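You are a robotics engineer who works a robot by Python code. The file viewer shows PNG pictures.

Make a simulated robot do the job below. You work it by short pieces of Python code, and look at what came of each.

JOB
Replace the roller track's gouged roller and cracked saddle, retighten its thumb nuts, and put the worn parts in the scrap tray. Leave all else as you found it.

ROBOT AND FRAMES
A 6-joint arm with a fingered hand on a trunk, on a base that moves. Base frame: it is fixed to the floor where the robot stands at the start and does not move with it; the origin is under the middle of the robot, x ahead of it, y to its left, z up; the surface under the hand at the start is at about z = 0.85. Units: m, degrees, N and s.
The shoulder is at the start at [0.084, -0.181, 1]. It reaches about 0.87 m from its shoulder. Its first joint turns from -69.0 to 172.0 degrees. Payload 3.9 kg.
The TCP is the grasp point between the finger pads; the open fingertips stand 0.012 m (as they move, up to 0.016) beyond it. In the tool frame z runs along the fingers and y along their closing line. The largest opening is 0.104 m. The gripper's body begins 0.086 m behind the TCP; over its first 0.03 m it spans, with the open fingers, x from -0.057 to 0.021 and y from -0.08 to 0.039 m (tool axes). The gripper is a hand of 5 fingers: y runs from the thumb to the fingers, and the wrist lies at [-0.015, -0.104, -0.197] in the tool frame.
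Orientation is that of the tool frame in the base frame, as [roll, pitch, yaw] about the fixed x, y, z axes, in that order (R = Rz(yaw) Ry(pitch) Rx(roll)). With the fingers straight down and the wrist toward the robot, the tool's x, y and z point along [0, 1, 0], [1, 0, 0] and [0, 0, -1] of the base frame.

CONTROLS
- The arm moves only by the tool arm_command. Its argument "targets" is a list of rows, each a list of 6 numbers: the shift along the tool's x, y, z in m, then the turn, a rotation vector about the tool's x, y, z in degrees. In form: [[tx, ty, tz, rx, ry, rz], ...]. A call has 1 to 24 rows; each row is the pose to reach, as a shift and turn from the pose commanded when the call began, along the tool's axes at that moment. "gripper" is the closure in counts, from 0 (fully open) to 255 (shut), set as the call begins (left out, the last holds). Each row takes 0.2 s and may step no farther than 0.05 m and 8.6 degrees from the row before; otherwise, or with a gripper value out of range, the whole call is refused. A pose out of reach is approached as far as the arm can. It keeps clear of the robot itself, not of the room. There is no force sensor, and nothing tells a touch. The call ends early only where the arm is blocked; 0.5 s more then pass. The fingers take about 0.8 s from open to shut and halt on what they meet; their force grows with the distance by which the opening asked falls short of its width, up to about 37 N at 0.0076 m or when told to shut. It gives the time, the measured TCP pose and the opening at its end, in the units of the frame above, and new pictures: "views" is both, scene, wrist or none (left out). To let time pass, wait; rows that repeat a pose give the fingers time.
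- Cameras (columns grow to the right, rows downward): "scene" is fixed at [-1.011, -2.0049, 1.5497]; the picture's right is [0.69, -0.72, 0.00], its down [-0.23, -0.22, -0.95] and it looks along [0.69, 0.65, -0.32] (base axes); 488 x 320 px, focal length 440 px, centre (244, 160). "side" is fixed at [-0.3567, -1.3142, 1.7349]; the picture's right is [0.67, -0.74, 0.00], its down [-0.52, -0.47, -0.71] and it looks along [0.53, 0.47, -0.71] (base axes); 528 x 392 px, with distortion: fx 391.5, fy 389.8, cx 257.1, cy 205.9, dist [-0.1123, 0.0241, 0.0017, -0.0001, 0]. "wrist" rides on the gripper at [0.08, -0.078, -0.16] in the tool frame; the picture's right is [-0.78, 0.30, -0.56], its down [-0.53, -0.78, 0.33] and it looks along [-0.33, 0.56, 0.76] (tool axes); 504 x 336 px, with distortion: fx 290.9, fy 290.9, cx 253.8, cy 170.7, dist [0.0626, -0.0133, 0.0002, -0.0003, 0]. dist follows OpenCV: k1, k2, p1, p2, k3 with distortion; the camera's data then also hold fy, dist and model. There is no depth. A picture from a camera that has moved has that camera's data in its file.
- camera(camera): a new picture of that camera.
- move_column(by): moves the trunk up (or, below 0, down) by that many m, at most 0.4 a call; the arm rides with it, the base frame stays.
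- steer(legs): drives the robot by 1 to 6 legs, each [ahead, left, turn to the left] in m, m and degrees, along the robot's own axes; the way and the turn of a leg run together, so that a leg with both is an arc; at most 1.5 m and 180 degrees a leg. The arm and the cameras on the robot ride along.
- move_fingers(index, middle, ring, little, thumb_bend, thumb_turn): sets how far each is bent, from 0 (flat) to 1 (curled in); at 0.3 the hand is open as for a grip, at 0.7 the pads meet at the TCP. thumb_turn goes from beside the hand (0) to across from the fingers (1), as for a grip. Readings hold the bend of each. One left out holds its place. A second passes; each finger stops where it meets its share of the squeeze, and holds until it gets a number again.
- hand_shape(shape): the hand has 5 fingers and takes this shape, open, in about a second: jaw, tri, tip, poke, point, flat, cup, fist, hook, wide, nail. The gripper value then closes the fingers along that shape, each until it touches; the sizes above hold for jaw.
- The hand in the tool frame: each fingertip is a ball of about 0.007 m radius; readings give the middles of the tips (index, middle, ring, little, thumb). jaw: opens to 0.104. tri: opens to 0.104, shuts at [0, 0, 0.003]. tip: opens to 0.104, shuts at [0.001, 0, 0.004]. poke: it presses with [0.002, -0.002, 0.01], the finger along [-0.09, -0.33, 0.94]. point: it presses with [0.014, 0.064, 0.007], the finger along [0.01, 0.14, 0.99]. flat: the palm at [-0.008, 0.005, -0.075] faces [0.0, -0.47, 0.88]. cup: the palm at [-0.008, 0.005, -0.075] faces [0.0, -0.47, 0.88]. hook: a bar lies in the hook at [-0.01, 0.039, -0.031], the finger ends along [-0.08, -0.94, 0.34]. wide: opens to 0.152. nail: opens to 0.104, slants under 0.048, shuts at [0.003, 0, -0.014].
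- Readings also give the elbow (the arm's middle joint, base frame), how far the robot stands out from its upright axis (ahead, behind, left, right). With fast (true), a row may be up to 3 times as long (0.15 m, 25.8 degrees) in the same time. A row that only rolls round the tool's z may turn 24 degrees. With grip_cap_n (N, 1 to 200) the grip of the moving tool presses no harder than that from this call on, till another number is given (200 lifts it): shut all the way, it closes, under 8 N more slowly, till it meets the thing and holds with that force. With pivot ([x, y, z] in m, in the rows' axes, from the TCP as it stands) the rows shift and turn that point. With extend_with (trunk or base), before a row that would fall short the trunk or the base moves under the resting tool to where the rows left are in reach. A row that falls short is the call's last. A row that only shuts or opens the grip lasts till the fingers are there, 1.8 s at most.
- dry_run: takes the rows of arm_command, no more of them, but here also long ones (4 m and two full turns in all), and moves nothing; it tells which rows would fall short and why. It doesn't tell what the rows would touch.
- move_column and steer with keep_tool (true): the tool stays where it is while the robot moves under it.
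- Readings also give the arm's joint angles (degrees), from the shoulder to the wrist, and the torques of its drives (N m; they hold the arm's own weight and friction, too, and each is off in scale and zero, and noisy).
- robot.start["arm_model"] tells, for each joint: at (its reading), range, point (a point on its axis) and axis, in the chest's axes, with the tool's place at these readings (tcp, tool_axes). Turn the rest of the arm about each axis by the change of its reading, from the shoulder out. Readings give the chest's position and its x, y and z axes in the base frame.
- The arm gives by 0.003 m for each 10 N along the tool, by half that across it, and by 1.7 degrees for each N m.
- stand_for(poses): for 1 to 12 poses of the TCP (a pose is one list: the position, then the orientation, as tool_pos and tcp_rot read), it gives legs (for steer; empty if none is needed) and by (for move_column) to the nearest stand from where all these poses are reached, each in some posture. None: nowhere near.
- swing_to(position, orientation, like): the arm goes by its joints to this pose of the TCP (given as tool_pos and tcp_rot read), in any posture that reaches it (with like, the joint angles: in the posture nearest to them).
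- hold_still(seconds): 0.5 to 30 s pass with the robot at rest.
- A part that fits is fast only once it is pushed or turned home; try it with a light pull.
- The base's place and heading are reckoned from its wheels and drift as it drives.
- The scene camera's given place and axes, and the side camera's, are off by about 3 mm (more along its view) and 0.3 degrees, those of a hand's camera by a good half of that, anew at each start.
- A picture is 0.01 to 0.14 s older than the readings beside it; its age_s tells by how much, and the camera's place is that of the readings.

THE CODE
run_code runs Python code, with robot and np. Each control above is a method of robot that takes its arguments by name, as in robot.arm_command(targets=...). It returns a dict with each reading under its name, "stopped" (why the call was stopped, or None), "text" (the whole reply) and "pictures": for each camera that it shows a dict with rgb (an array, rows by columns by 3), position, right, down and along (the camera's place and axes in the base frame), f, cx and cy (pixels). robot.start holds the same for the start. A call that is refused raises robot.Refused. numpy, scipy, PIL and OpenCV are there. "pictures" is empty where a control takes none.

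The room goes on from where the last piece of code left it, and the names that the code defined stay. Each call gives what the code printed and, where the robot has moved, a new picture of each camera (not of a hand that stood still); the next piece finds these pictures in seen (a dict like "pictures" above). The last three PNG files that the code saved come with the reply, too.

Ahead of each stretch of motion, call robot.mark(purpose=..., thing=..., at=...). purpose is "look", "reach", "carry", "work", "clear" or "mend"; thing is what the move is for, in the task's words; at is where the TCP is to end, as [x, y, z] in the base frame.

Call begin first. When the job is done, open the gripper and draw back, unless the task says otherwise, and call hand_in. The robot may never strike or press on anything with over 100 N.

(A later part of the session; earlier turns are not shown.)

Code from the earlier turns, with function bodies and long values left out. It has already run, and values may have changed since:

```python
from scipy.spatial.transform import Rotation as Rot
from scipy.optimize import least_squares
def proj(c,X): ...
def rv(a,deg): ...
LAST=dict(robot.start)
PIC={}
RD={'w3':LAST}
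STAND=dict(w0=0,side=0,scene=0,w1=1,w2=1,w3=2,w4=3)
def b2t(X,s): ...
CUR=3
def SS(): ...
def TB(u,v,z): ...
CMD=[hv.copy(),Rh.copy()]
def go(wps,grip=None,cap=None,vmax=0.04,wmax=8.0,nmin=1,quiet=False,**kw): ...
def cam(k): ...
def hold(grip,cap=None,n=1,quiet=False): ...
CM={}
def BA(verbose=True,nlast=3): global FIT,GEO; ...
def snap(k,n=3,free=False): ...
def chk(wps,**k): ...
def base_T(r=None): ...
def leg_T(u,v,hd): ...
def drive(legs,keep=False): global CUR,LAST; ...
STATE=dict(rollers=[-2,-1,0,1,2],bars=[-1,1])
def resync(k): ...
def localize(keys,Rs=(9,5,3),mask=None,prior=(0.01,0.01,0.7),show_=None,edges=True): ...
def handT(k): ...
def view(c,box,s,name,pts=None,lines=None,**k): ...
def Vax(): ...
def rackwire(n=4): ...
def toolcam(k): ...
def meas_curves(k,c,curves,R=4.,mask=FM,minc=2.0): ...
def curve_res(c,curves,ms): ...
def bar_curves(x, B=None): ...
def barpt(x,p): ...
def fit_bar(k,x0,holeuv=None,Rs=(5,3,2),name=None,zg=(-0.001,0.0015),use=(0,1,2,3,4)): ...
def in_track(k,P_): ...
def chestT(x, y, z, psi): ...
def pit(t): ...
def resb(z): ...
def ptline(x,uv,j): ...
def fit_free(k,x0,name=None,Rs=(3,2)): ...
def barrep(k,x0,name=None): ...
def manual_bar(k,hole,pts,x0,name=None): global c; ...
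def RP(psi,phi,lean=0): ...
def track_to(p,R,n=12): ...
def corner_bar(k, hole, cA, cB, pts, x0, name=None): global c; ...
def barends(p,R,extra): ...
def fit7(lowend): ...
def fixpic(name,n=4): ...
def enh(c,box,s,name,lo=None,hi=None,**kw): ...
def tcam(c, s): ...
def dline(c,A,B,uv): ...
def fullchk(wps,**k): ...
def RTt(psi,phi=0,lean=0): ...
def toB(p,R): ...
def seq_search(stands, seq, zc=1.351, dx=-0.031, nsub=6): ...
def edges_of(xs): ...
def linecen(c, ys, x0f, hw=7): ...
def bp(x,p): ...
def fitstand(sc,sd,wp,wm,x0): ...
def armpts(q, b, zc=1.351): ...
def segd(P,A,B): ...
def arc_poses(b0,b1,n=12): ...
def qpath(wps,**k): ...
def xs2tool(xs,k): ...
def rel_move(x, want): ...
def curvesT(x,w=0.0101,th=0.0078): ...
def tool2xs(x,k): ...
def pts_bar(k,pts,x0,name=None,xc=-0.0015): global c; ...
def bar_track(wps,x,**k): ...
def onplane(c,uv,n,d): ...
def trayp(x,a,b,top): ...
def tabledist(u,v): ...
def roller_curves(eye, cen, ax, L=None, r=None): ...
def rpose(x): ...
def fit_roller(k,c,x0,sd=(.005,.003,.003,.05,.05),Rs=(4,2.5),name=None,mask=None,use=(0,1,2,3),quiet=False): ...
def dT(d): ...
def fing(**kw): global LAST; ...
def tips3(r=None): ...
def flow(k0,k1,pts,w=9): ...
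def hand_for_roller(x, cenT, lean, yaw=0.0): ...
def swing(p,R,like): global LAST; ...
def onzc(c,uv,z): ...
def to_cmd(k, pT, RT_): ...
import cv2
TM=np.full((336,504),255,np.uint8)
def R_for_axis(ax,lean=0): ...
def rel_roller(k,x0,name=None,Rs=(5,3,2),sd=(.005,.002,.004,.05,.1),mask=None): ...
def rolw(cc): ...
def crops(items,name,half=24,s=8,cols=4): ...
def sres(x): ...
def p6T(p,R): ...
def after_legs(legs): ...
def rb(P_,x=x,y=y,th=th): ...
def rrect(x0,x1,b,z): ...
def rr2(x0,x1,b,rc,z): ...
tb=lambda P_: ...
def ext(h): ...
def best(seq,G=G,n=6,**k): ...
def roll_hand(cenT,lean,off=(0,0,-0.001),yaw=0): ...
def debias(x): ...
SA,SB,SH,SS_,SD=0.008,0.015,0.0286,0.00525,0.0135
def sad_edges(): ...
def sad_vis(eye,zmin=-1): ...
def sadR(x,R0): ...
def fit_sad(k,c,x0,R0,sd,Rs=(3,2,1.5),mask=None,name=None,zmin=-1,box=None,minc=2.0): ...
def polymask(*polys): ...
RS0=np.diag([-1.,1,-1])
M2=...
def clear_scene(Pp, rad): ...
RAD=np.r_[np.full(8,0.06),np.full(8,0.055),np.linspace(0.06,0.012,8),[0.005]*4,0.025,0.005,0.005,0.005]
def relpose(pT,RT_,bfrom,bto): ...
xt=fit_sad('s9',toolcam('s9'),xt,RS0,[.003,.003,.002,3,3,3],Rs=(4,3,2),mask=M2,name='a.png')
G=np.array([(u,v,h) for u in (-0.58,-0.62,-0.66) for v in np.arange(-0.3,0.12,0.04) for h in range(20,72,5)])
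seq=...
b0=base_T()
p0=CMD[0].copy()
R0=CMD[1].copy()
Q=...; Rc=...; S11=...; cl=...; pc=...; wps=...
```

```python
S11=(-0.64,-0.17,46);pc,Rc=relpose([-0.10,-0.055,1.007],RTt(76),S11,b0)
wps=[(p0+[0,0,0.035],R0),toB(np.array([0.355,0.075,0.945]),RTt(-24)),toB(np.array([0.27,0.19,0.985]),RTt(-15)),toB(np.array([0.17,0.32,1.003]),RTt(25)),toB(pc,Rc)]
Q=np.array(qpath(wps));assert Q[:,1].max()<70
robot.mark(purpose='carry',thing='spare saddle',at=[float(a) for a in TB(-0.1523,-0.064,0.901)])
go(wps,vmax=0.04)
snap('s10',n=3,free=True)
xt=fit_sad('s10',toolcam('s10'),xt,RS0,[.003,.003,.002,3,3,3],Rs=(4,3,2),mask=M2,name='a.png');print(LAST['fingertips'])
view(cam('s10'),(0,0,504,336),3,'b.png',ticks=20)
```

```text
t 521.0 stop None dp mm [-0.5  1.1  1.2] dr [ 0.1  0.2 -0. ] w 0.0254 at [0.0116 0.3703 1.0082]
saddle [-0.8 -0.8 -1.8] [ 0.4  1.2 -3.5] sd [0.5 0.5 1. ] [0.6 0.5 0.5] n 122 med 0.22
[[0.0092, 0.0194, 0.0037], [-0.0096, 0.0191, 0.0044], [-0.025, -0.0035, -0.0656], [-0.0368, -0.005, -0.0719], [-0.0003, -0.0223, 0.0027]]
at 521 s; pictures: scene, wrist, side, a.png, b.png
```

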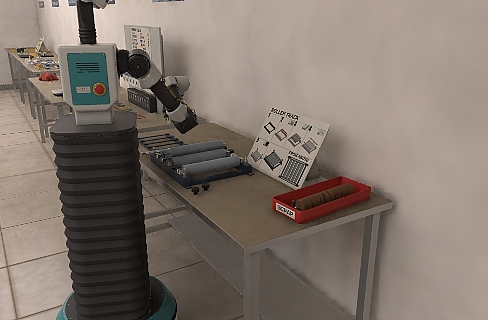

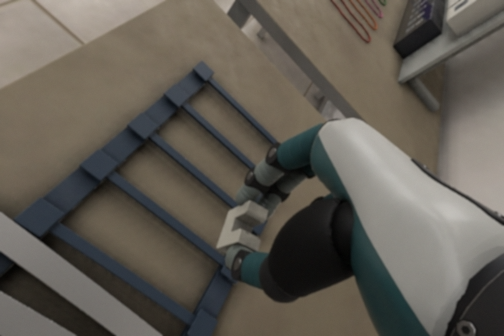

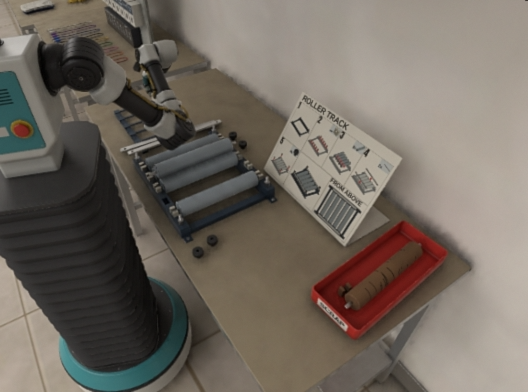

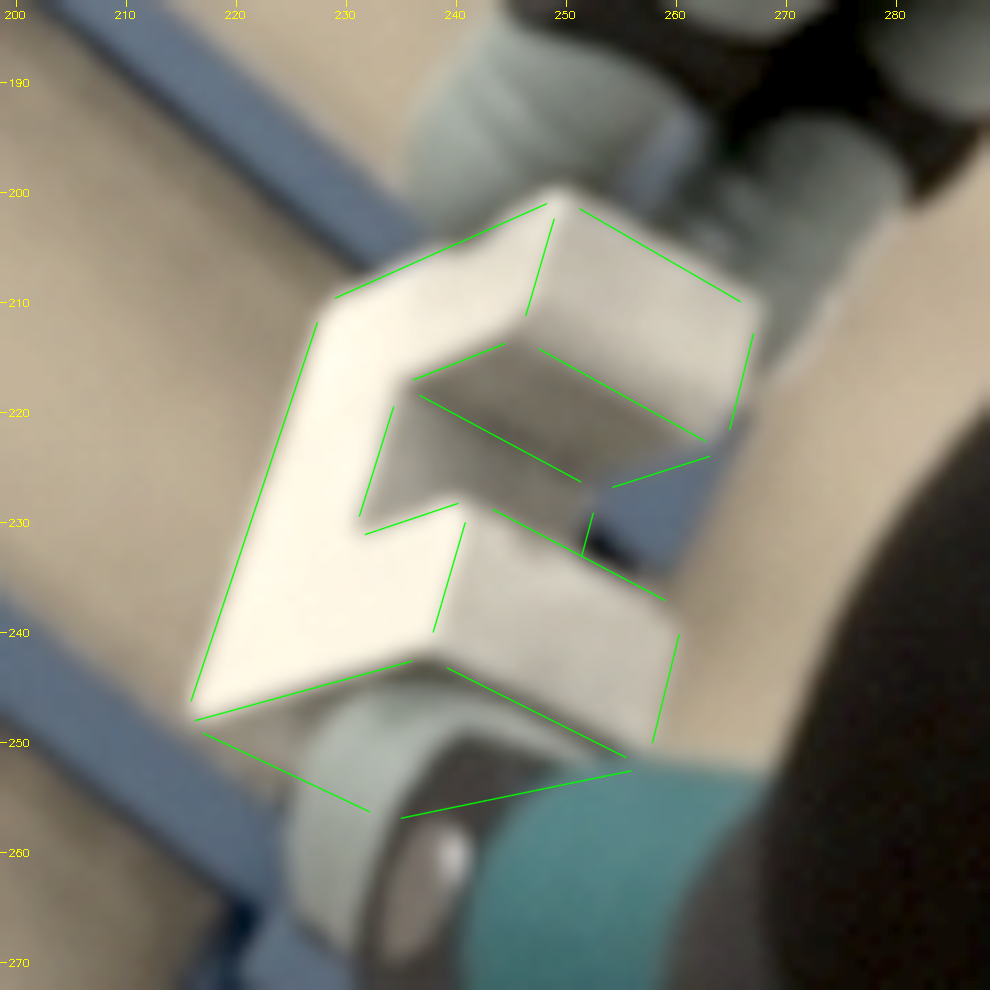

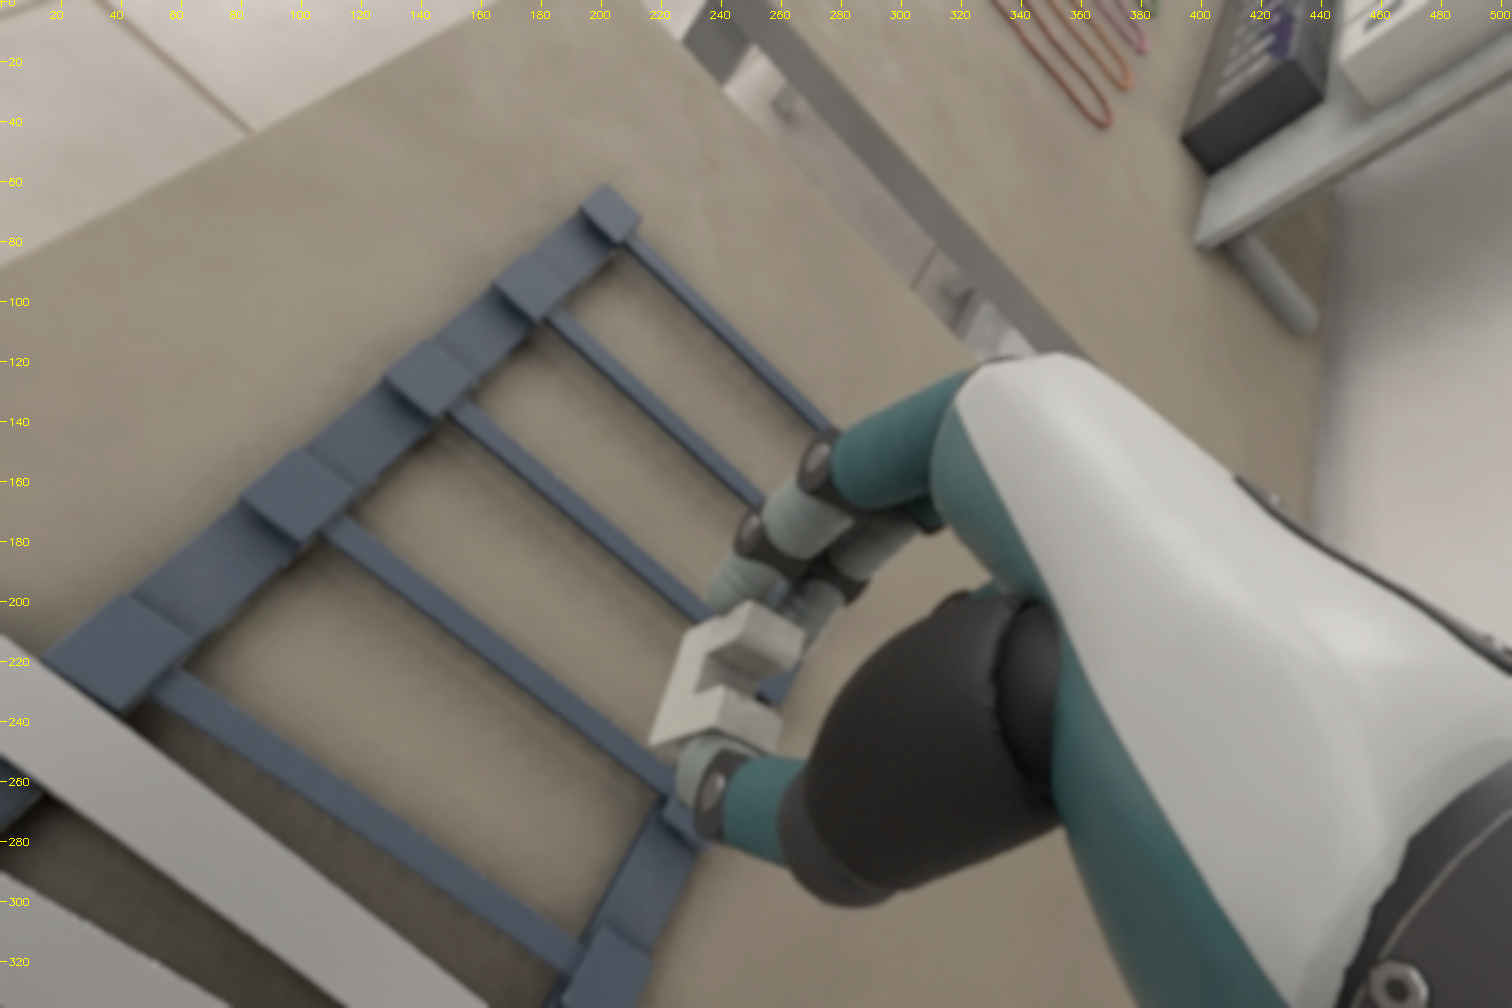

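```python
drive([leg_T(*S11)])
snap('s11',n=3);resync('s11')
xt=fit_sad('s11',toolcam('s11'),xt,RS0,[.003,.003,.002,3,3,3],Rs=(4,3,2),mask=M2,name='a.png');print(LAST['fingertips'])
SM=TM.copy();cv2.fillPoly(SM,[np.array([(208,250),(224,203),(232,180),(250,160),(290,210),(260,290),(218,280)])],0)
STATE['rollers']=[-2,0,2]
localize('s11',Rs=(9,5,3),mask=SM,prior=(0.012,0.012,1),show_='b.png');STATE['rollers']=[-2,0,1,2]
print(base_T(),handT('s11')[0])
```

```text
t 523.6 stop None base [-0.634 -0.171 46.525] tcp [-0.0962 -0.0458  1.0094] dp [0.7 5.  2.4] dr [ 0.27  0.07 -0.1 ] w 0.024
resync [1.2 4.7 2.2] -0.08
saddle [-0.4 -1.  -2.2] [ 0.1  2.5 -2.4] sd [0.5 0.5 1. ] [0.6 0.5 0.5] n 124 med 0.24
[[0.0092, 0.0194, 0.0037], [-0.0096, 0.0191, 0.0044], [-0.025, -0.0035, -0.0656], [-0.0368, -0.005, -0.0719], [-0.0002, -0.0214, 0.0025]]
stand 10 shift [ 5.96 -2.46  0.09] sd [0.81 0.85 0.16] n [60] med 0.1 pn [[-0.0, 0.0, 0.4]]
(np.float64(-0.6410436889975337), np.float64(-0.1689447116654452), np.float64(46.43073259902526)) [-0.1021 -0.045   1.0089]
at 524 s; pictures: scene, wrist, side, a.png, b.png
```

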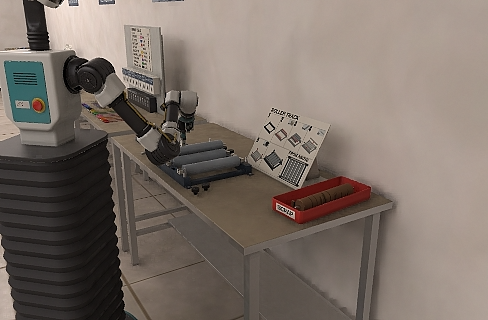

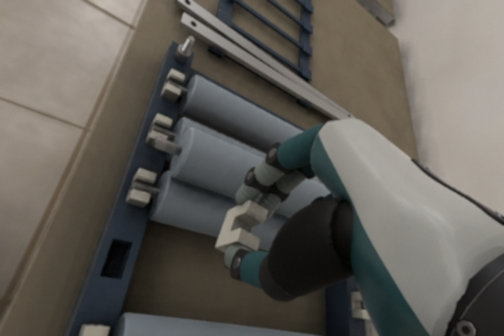

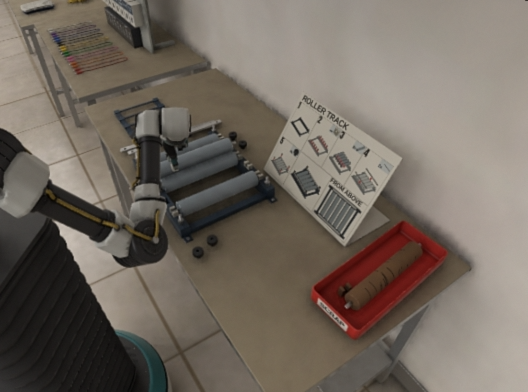

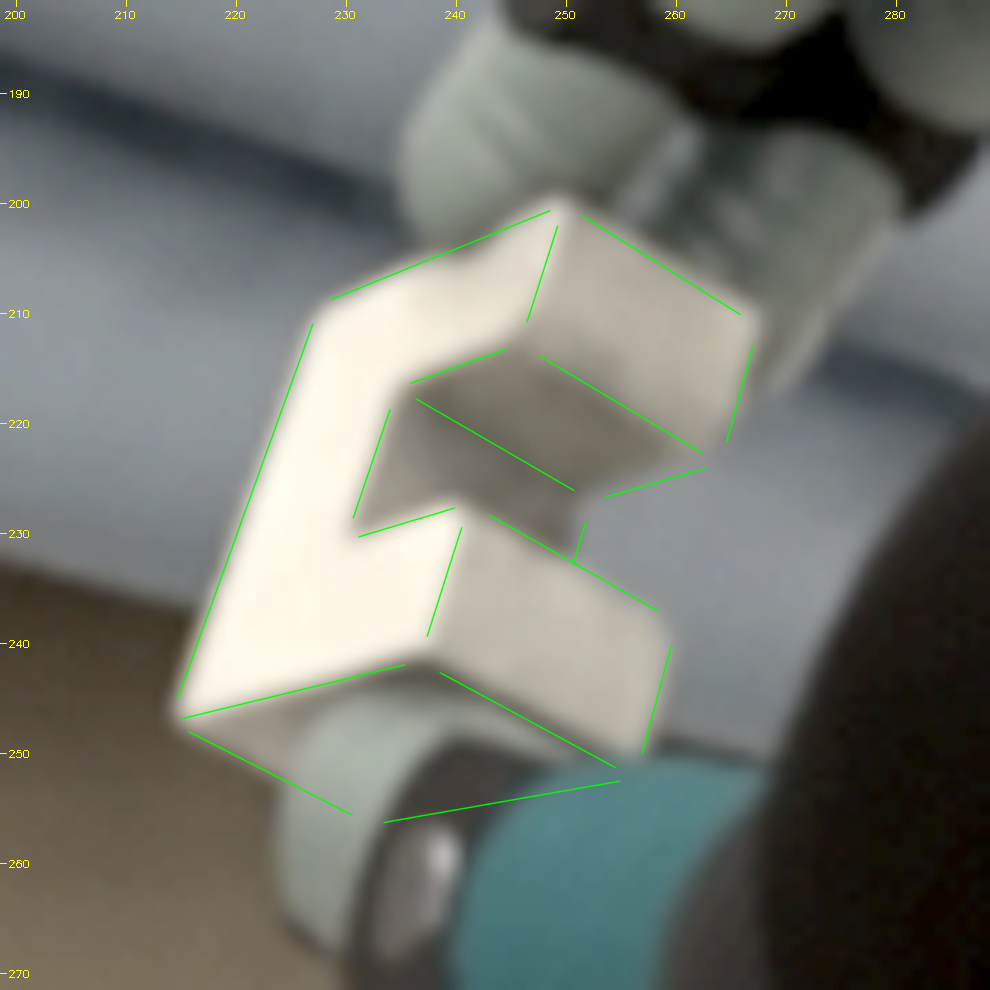

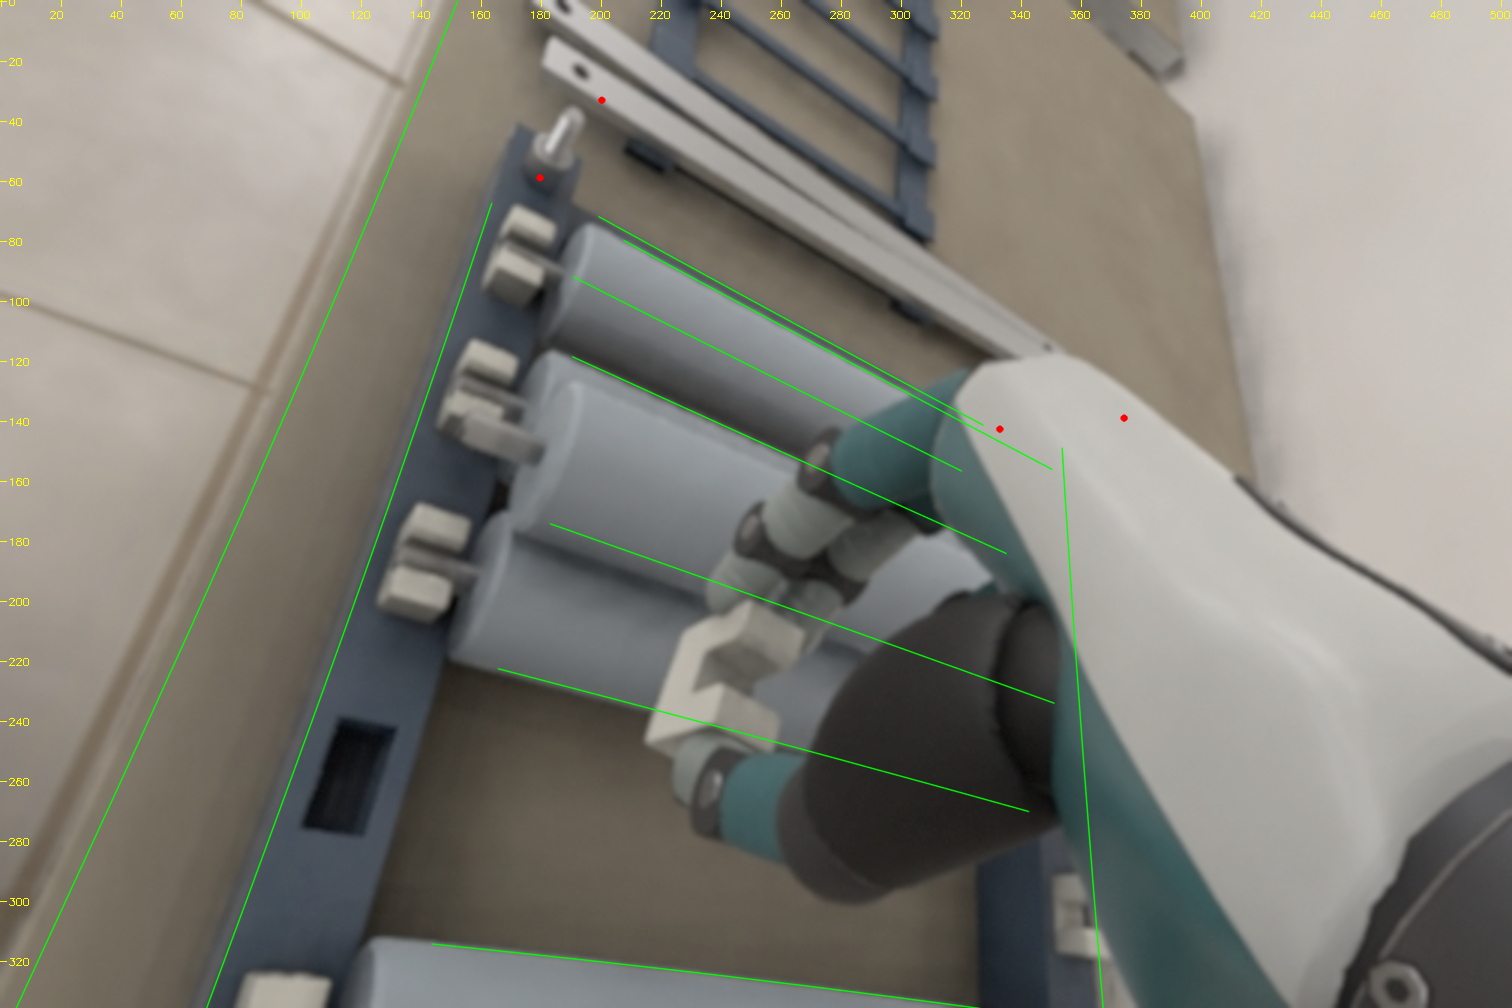

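```python
def rect_curves(x,z=0.886):
    Rz=rv([0,0,1],x[2]);a,b=x[3],x[4];t=np.linspace(-0.85,0.85,16)[:,None]
    C=[np.array([s*a,0,0])+t*np.array([0,b,0]) for s in (-1,1)]+[np.array([0,s*b,0])+t*np.array([a,0,0]) for s in (-1,1)]
    return [X@Rz.T+[x[0],x[1],z] for X in C]
def fit_pocket(k,x0,sd,mask=None,name=None,use=(0,1,2,3),Rs=(4,2.5,1.8)):
    c=tcam(cam(k),FIT['S'][STAND[k]]);x=np.array(x0,float);mask=np.full((336,504),255,np.uint8) if mask is None else mask
    for R_ in Rs:
        ms=[m for m in meas_curves(k,c,rect_curves(x),R_,mask) if m[0] in use]
        def res(x):
            r=curve_res(c,rect_curves(x),ms)/max(R_/2,1);return np.r_[np.sign(r)*0.7*np.sqrt(np.log1p((r/0.5)**2)),(x-x0)/np.array(sd)]
        f=least_squares(res,x,x_scale=[.001,.001,1,.001,.001]);x=f.x
    print('pocket',np.round(x*[1e3,1e3,1,2e3,2e3],2),np.bincount([m[0] for m in ms],minlength=4))
    if name:
        uv=proj(c,[x[0],x[1],0.886])[0];enh(c,(int(uv[0])-40,int(uv[1])-40,int(uv[0])+45,int(uv[1])+40),12,name,lines=rect_curves(x),ticks=10)
    return x
xp=fit_pocket('s11',[-0.1523,-0.064,0,0.009,0.016],[.004,.004,2,.002,.002],name='a.png')
```

```text
pocket [-151.26  -63.63    0.31   19.45   30.37] [13 16 12 12]
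at 524 s; pictures: a.png
```

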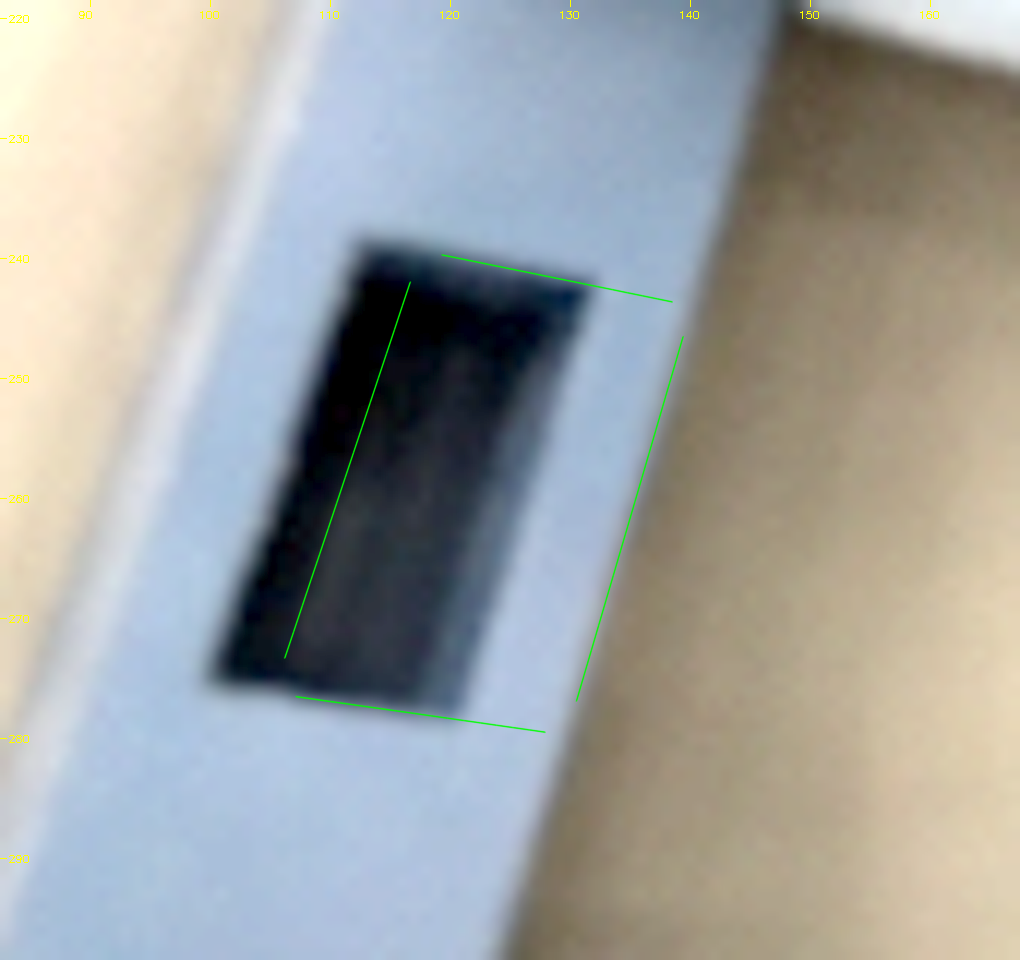

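```python
xp=fit_pocket('s11',[-0.1572,-0.0636,0,0.0082,0.0153],[.002,.002,2,.001,.001],name='a.png',Rs=(2.5,1.8))
FIT['S'][CUR][:2]+=dT([xp[0]+0.1523,xp[1]+0.064,0])[:2]
xp=fit_pocket('s11',[-0.1523,-0.064,0,0.0082,0.0153],[.002,.002,2,.001,.001],Rs=(2.5,1.8))
c=tcam(cam('s11'),SS())
for v in (0,0.064,0.128): fit_sad('s11',c,[-0.1523,v,0.904,0,0,0],np.eye(3),[.003,.003,.0002,.2,.2,1],Rs=(3,2),zmin=-0.0175)
```

```text
pocket [-156.88  -63.69    0.2    15.99   30.26] [16 16 16 16]
pocket [-152.3   -64.      0.2    15.99   30.26] [16 16 16 16]
saddle [-152.7   -1.   904. ] [0.1 0.  1.3] sd [0.1 0.2 0.2] [0.2 0.2 0.5] n 118 med 0.49
saddle [-152.6   63.4  904. ] [-0.  -0.   1.7] sd [0.1 0.3 0.2] [0.2 0.2 0.5] n 93 med 0.43
saddle [-152.9  127.   904. ] [0.  0.  1.7] sd [0.1 0.3 0.2] [0.2 0.2 0.5] n 102 med 0.45
at 524 s; pictures: a.png
```

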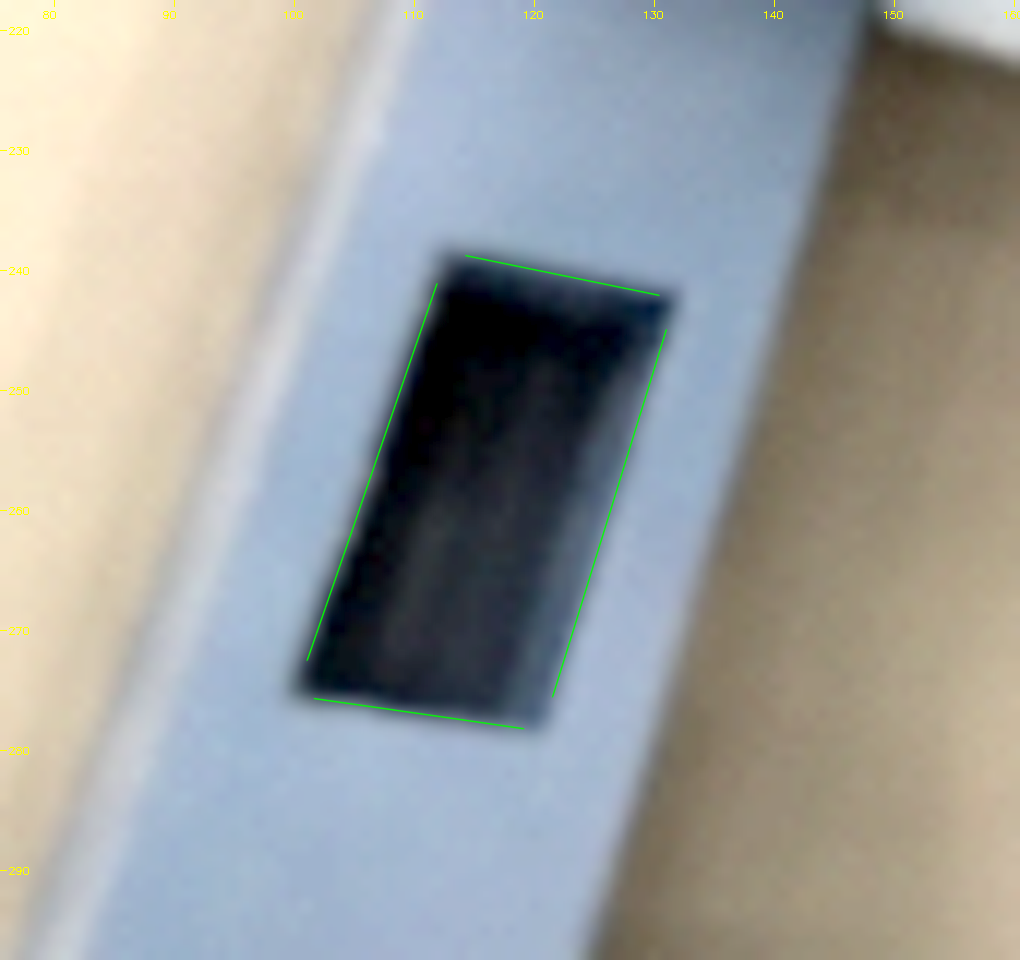

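```python
def sad_hand(xt,bottom,tilt=(0,0,0)):
    Rw=Rot.from_rotvec(np.array(tilt,float),degrees=True).as_matrix();Rs=sadR(xt,RS0);Rh=Rw@Rs.T
    return np.array(bottom)-Rh@(xt[:3]+Rs@[0,0,-SH]),Rh
def sad_world(k,xt):
    ph,Rh=handT(k);Rw=Rh@sadR(xt,RS0);return ph+Rh@xt[:3]+Rw@[0,0,-SH],Rot.from_matrix(Rw).as_rotvec(degrees=True)
pT,RT_=sad_hand(xt,[-0.1523,-0.064,0.8915]);p,R=to_cmd('s11',pT,RT_)
Rm=CMD[1]@Rot.from_rotvec(Rot.from_matrix(CMD[1].T@R).as_rotvec()*0.85).as_matrix()
go([(p+dT([0.004,0.0,0.05]),Rm),(p+[0,0,0.018],R),(p,R)],vmax=0.02,grip=255,cap=9)
snap('s12',n=5,free=True)
xt=fit_sad('s12',toolcam('s12'),xt,RS0,[.002,.002,.001,3,3,3],Rs=(3,2),mask=M2);print(sad_world('s12',xt))
def show_ins(k,xt,xp,name='a.png',box=(185,190,285,280)):
    c=tcam(cam(k),SS());ph,Rh=handT(k);Rw=Rh@sadR(xt,RS0);o=ph+Rh@xt[:3]
    enh(c,box,12,name,lines=[o+X@Rw.T for X in sad_vis(Rw.T@(c['position']-o))]+rect_curves(xp),ticks=10)
show_ins('s12',xt,xp);enh(cam('s12'),(185,190,285,280),12,'b.png',ticks=10,lo=10,hi=110)
```

```text
t 525.3 stop None dp mm [1.  0.7 3.1] dr [ 0.4  0.5 -0. ] w 0.0253 at [-0.1518 -0.0621  0.9191]
saddle [-0.2 -0.9 -2.8] [ 1.2  3.2 -2.8] sd [0.4 0.4 0.7] [0.5 0.4 0.4] n 123 med 0.22
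(array([-0.1524, -0.0639,  0.8921]), array([-1.0959,  1.0655,  0.3993]))
at 525 s; pictures: scene, wrist, side, a.png, b.png
```

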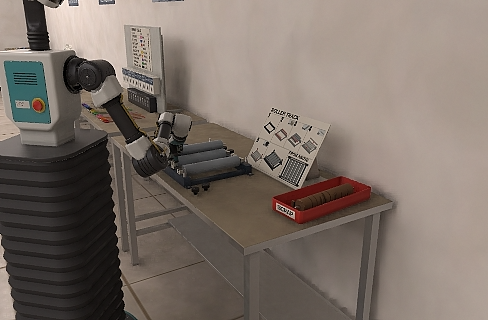

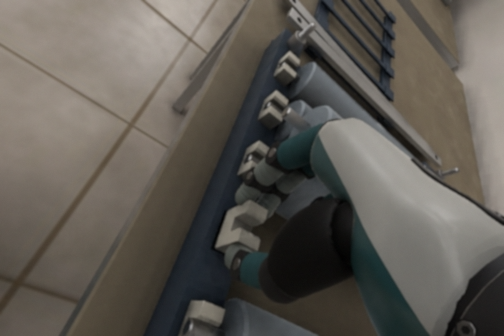

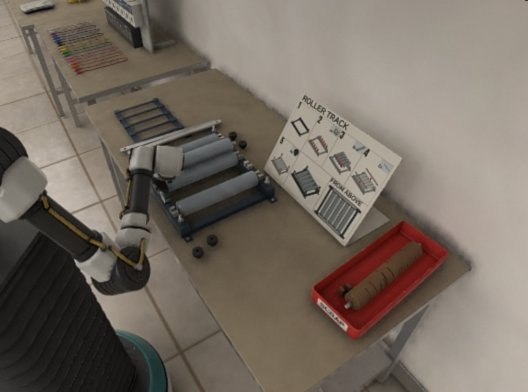

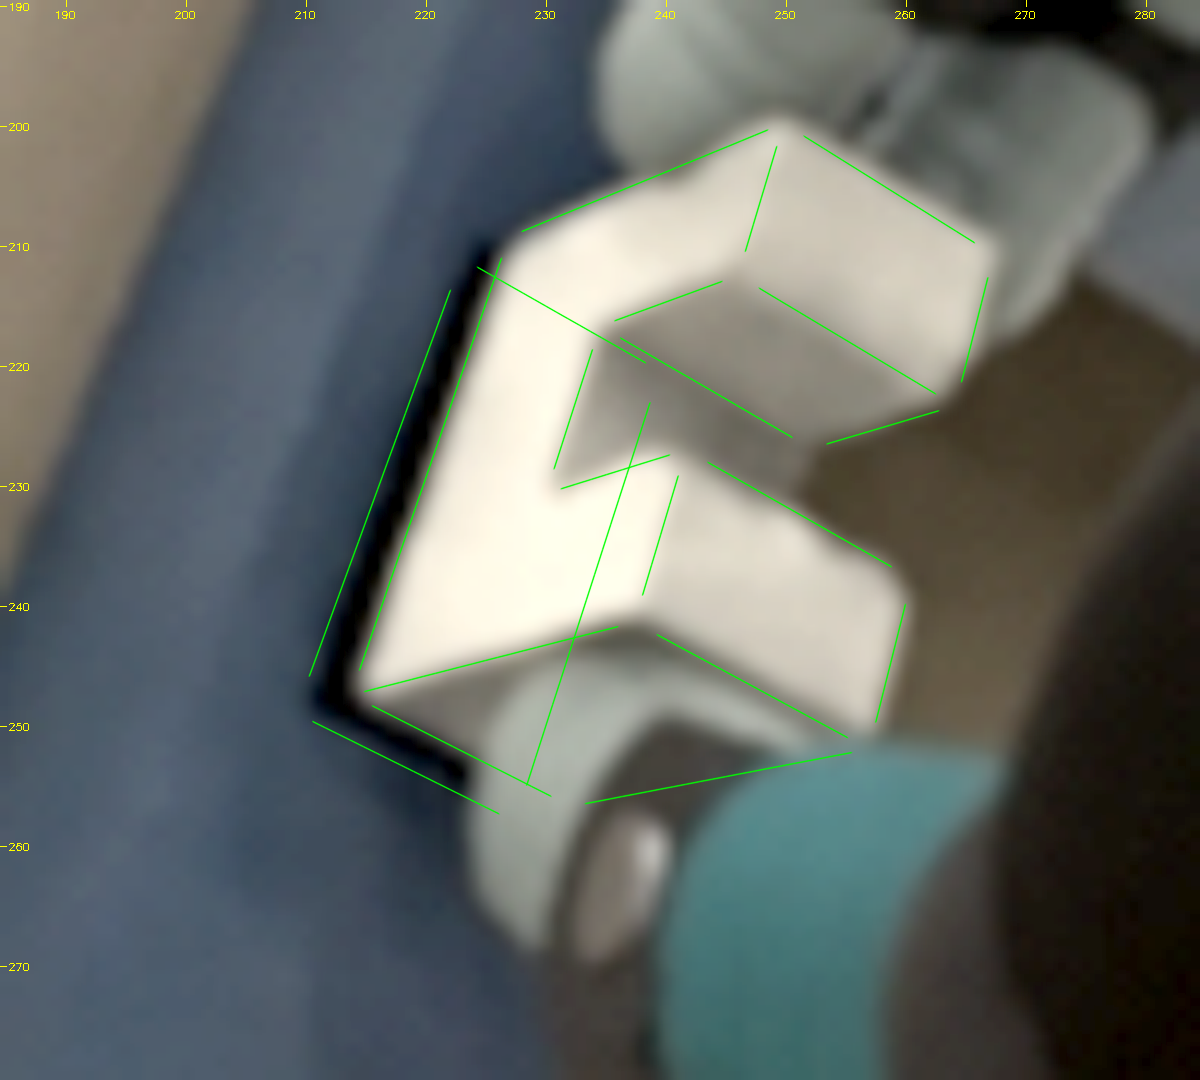

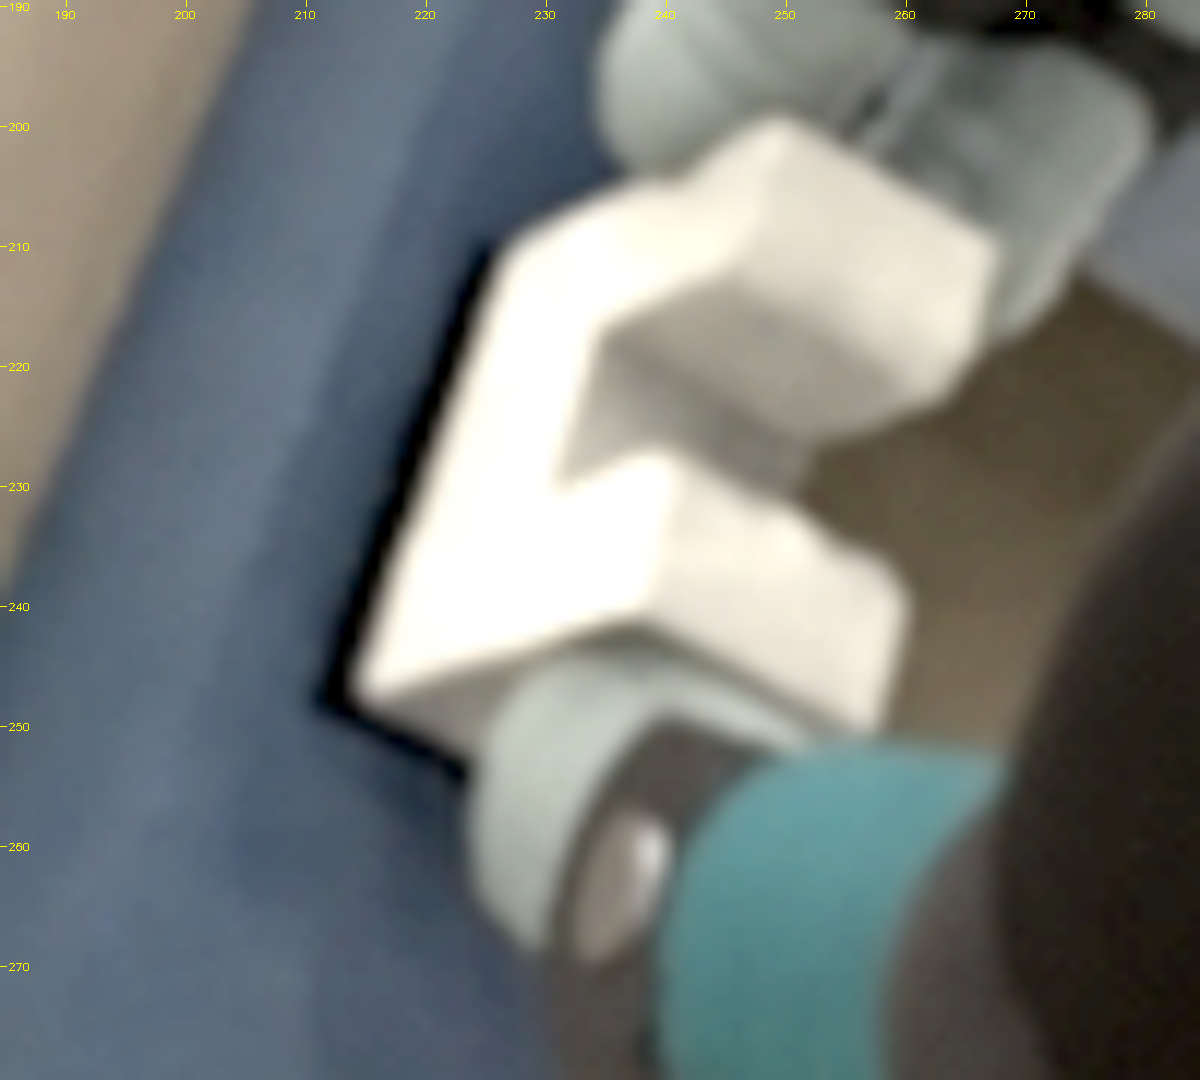

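```python
import inspect
snap('s13',n=4)
xt=fit_sad('s13',toolcam('s13'),xt,RS0,[.002]*3+[3]*3,mask=M2,name='a.png')
print(sad_world('s13',xt))
show_ins('s13',xt,xp,'b.png')
enh(PIC['s13'],(185,190,285,280),12,'c.png',ticks=10)
print(handT('s13'),LAST['grip_width'])
```

```text
saddle [ 0.1 -1.3 -3.4] [ 1.1  3.2 -2.7] sd [0.5 0.5 0.9] [0.5 0.4 0.4] n 113 med 0.19
(array([-0.1526, -0.0637,  0.8937]), array([-0.9305,  1.1821,  0.3049]))
(array([-0.1518, -0.0619,  0.9189]), array([[-0.9985,  0.0417,  0.0361],
       [ 0.0418,  0.9991,  0.0017],
       [-0.036 ,  0.0032, -0.9993]])) 0.0253
at 525 s; pictures: a.png, b.png, c.png
```

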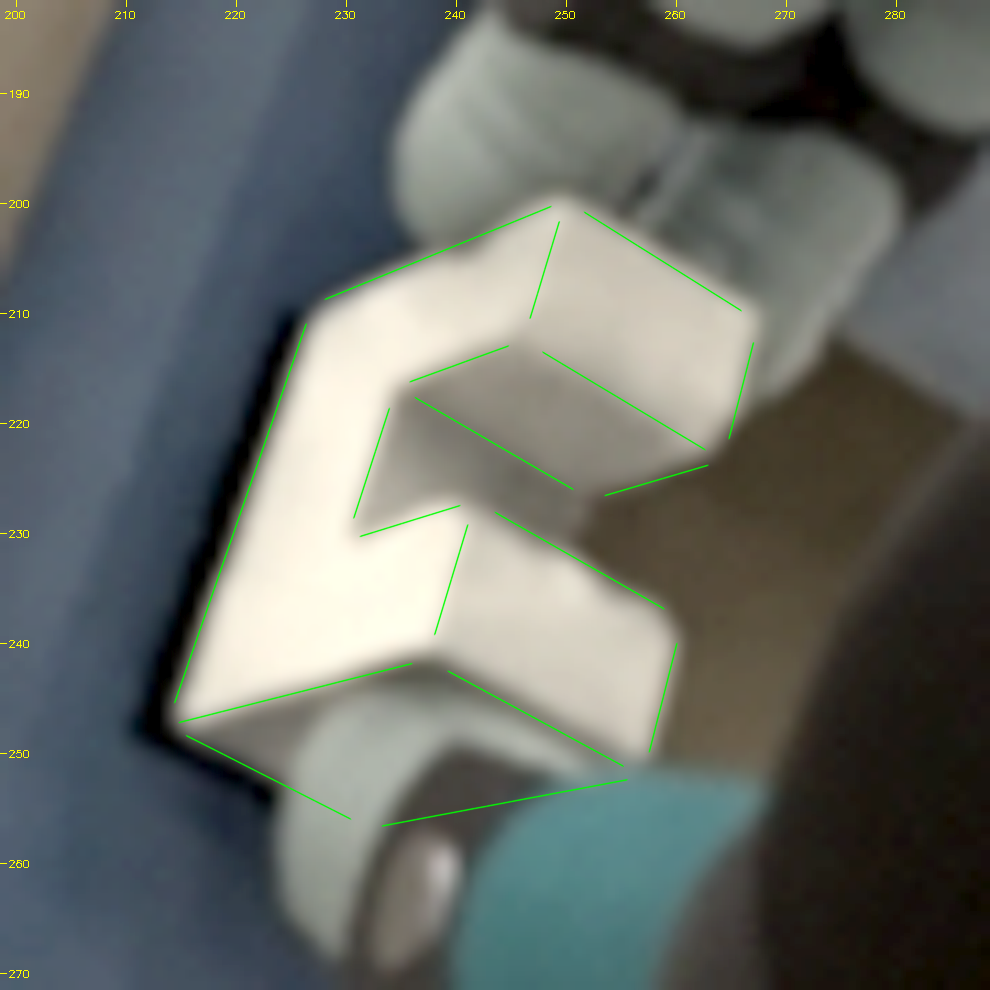

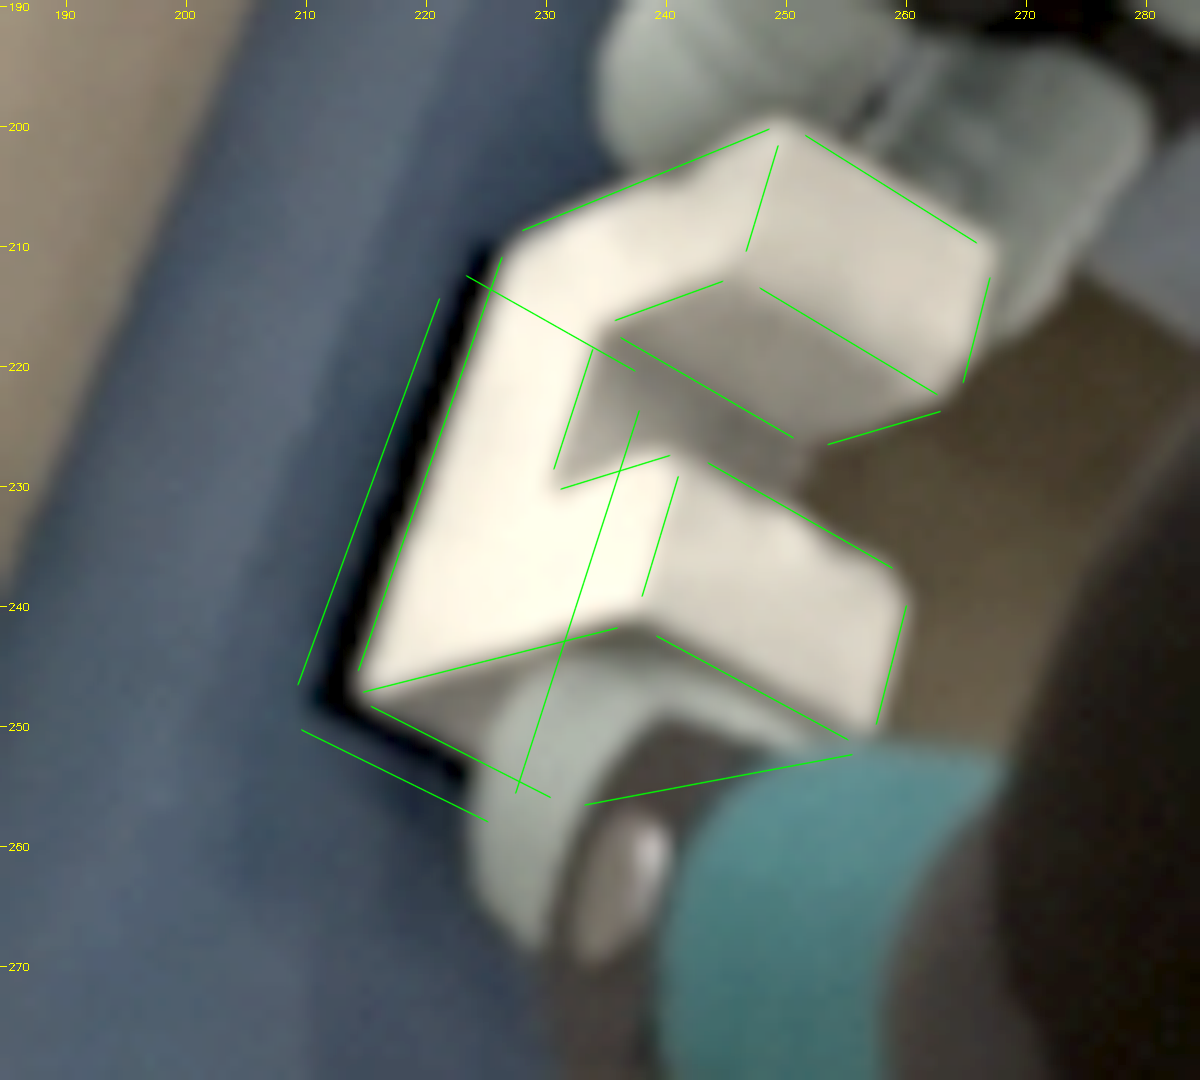

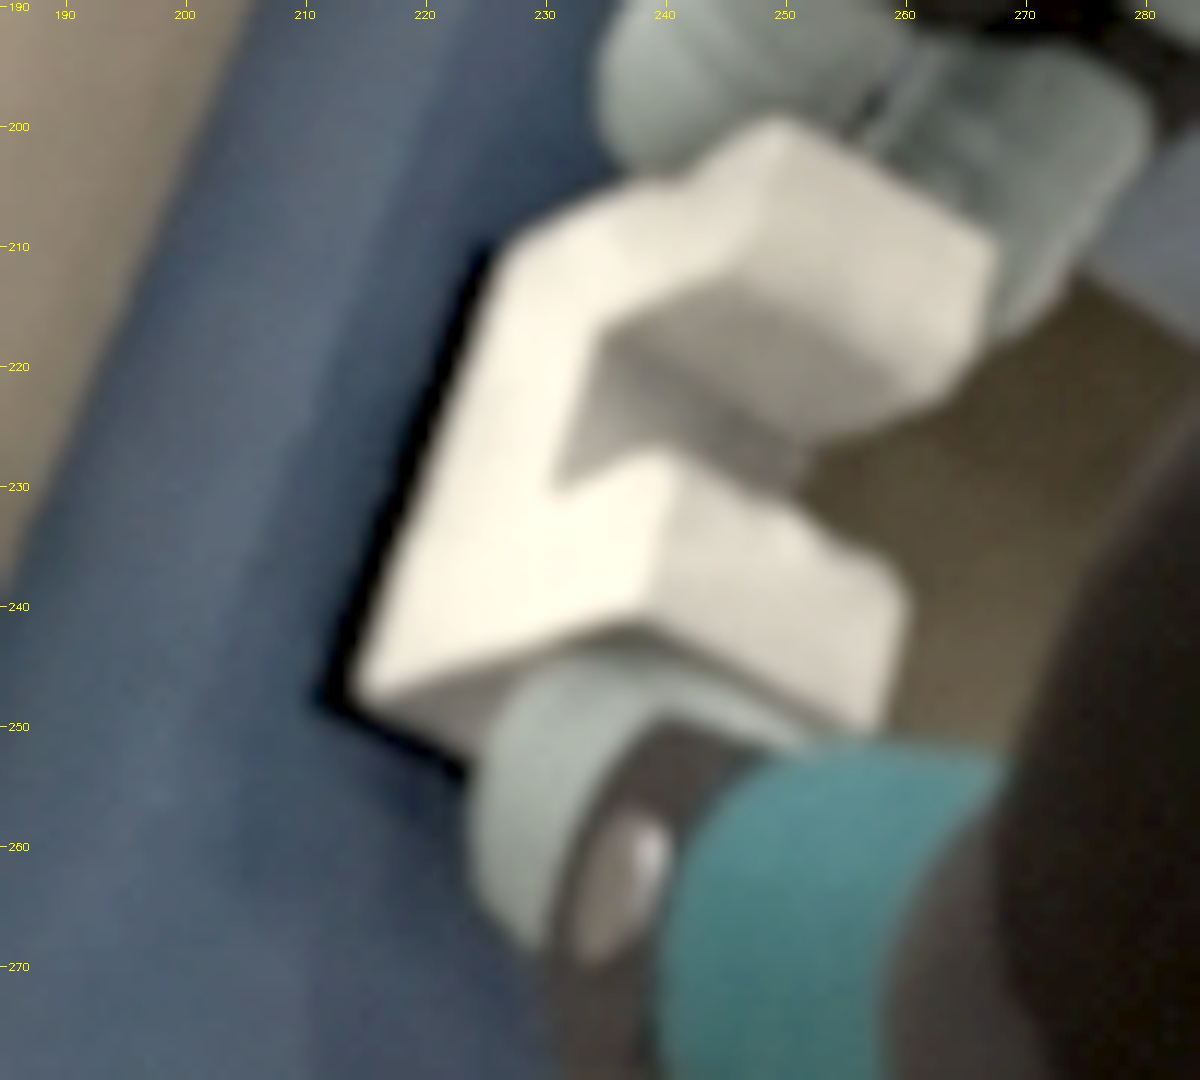

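```python
for k in ('s10','s11','s12','s13'):
    if k in PIC: print(k,handT(k)[0],b2t(RD[k]['tool_pos'],SS()),b2t(CM[k][0],SS()))
for k in ('s12','s13'):
    x_=fit_pocket(k,xp,[.002,.002,0.3,1e-5,1e-5],use=(0,2),name=k+'.png');print(x_,sad_world(k,xt))
```

```text
s10 [0.0125 0.3695 1.0077] [0.0104 0.3707 1.0082] [0.0113 0.3697 1.007 ]
s11 [-0.0975 -0.0453  1.0089] [-0.0981 -0.0452  1.0094] [-0.0975 -0.0453  1.007 ]
s12 [-0.1519 -0.0623  0.918 ] [-0.1518 -0.0621  0.9191] [-0.1526 -0.063   0.916 ]
s13 [-0.1518 -0.0619  0.9189] [-0.1518 -0.0621  0.9191] [-0.1526 -0.063   0.916 ]
pocket [-149.66  -61.85    0.18   15.99   30.26] [16  0 16  0]
[-0.1497 -0.0619  0.1833  0.008   0.0151] (array([-0.1527, -0.0641,  0.8928]), array([-0.9829,  1.053 ,  0.3119]))
pocket [-151.46  -62.79    0.22   15.99   30.26] [16  0  7  0]
[-0.1515 -0.0628  0.2161  0.008   0.0151] (array([-0.1526, -0.0637,  0.8937]), array([-0.9305,  1.1821,  0.3049]))
at 525 s; pictures: s12.png, s13.png
```

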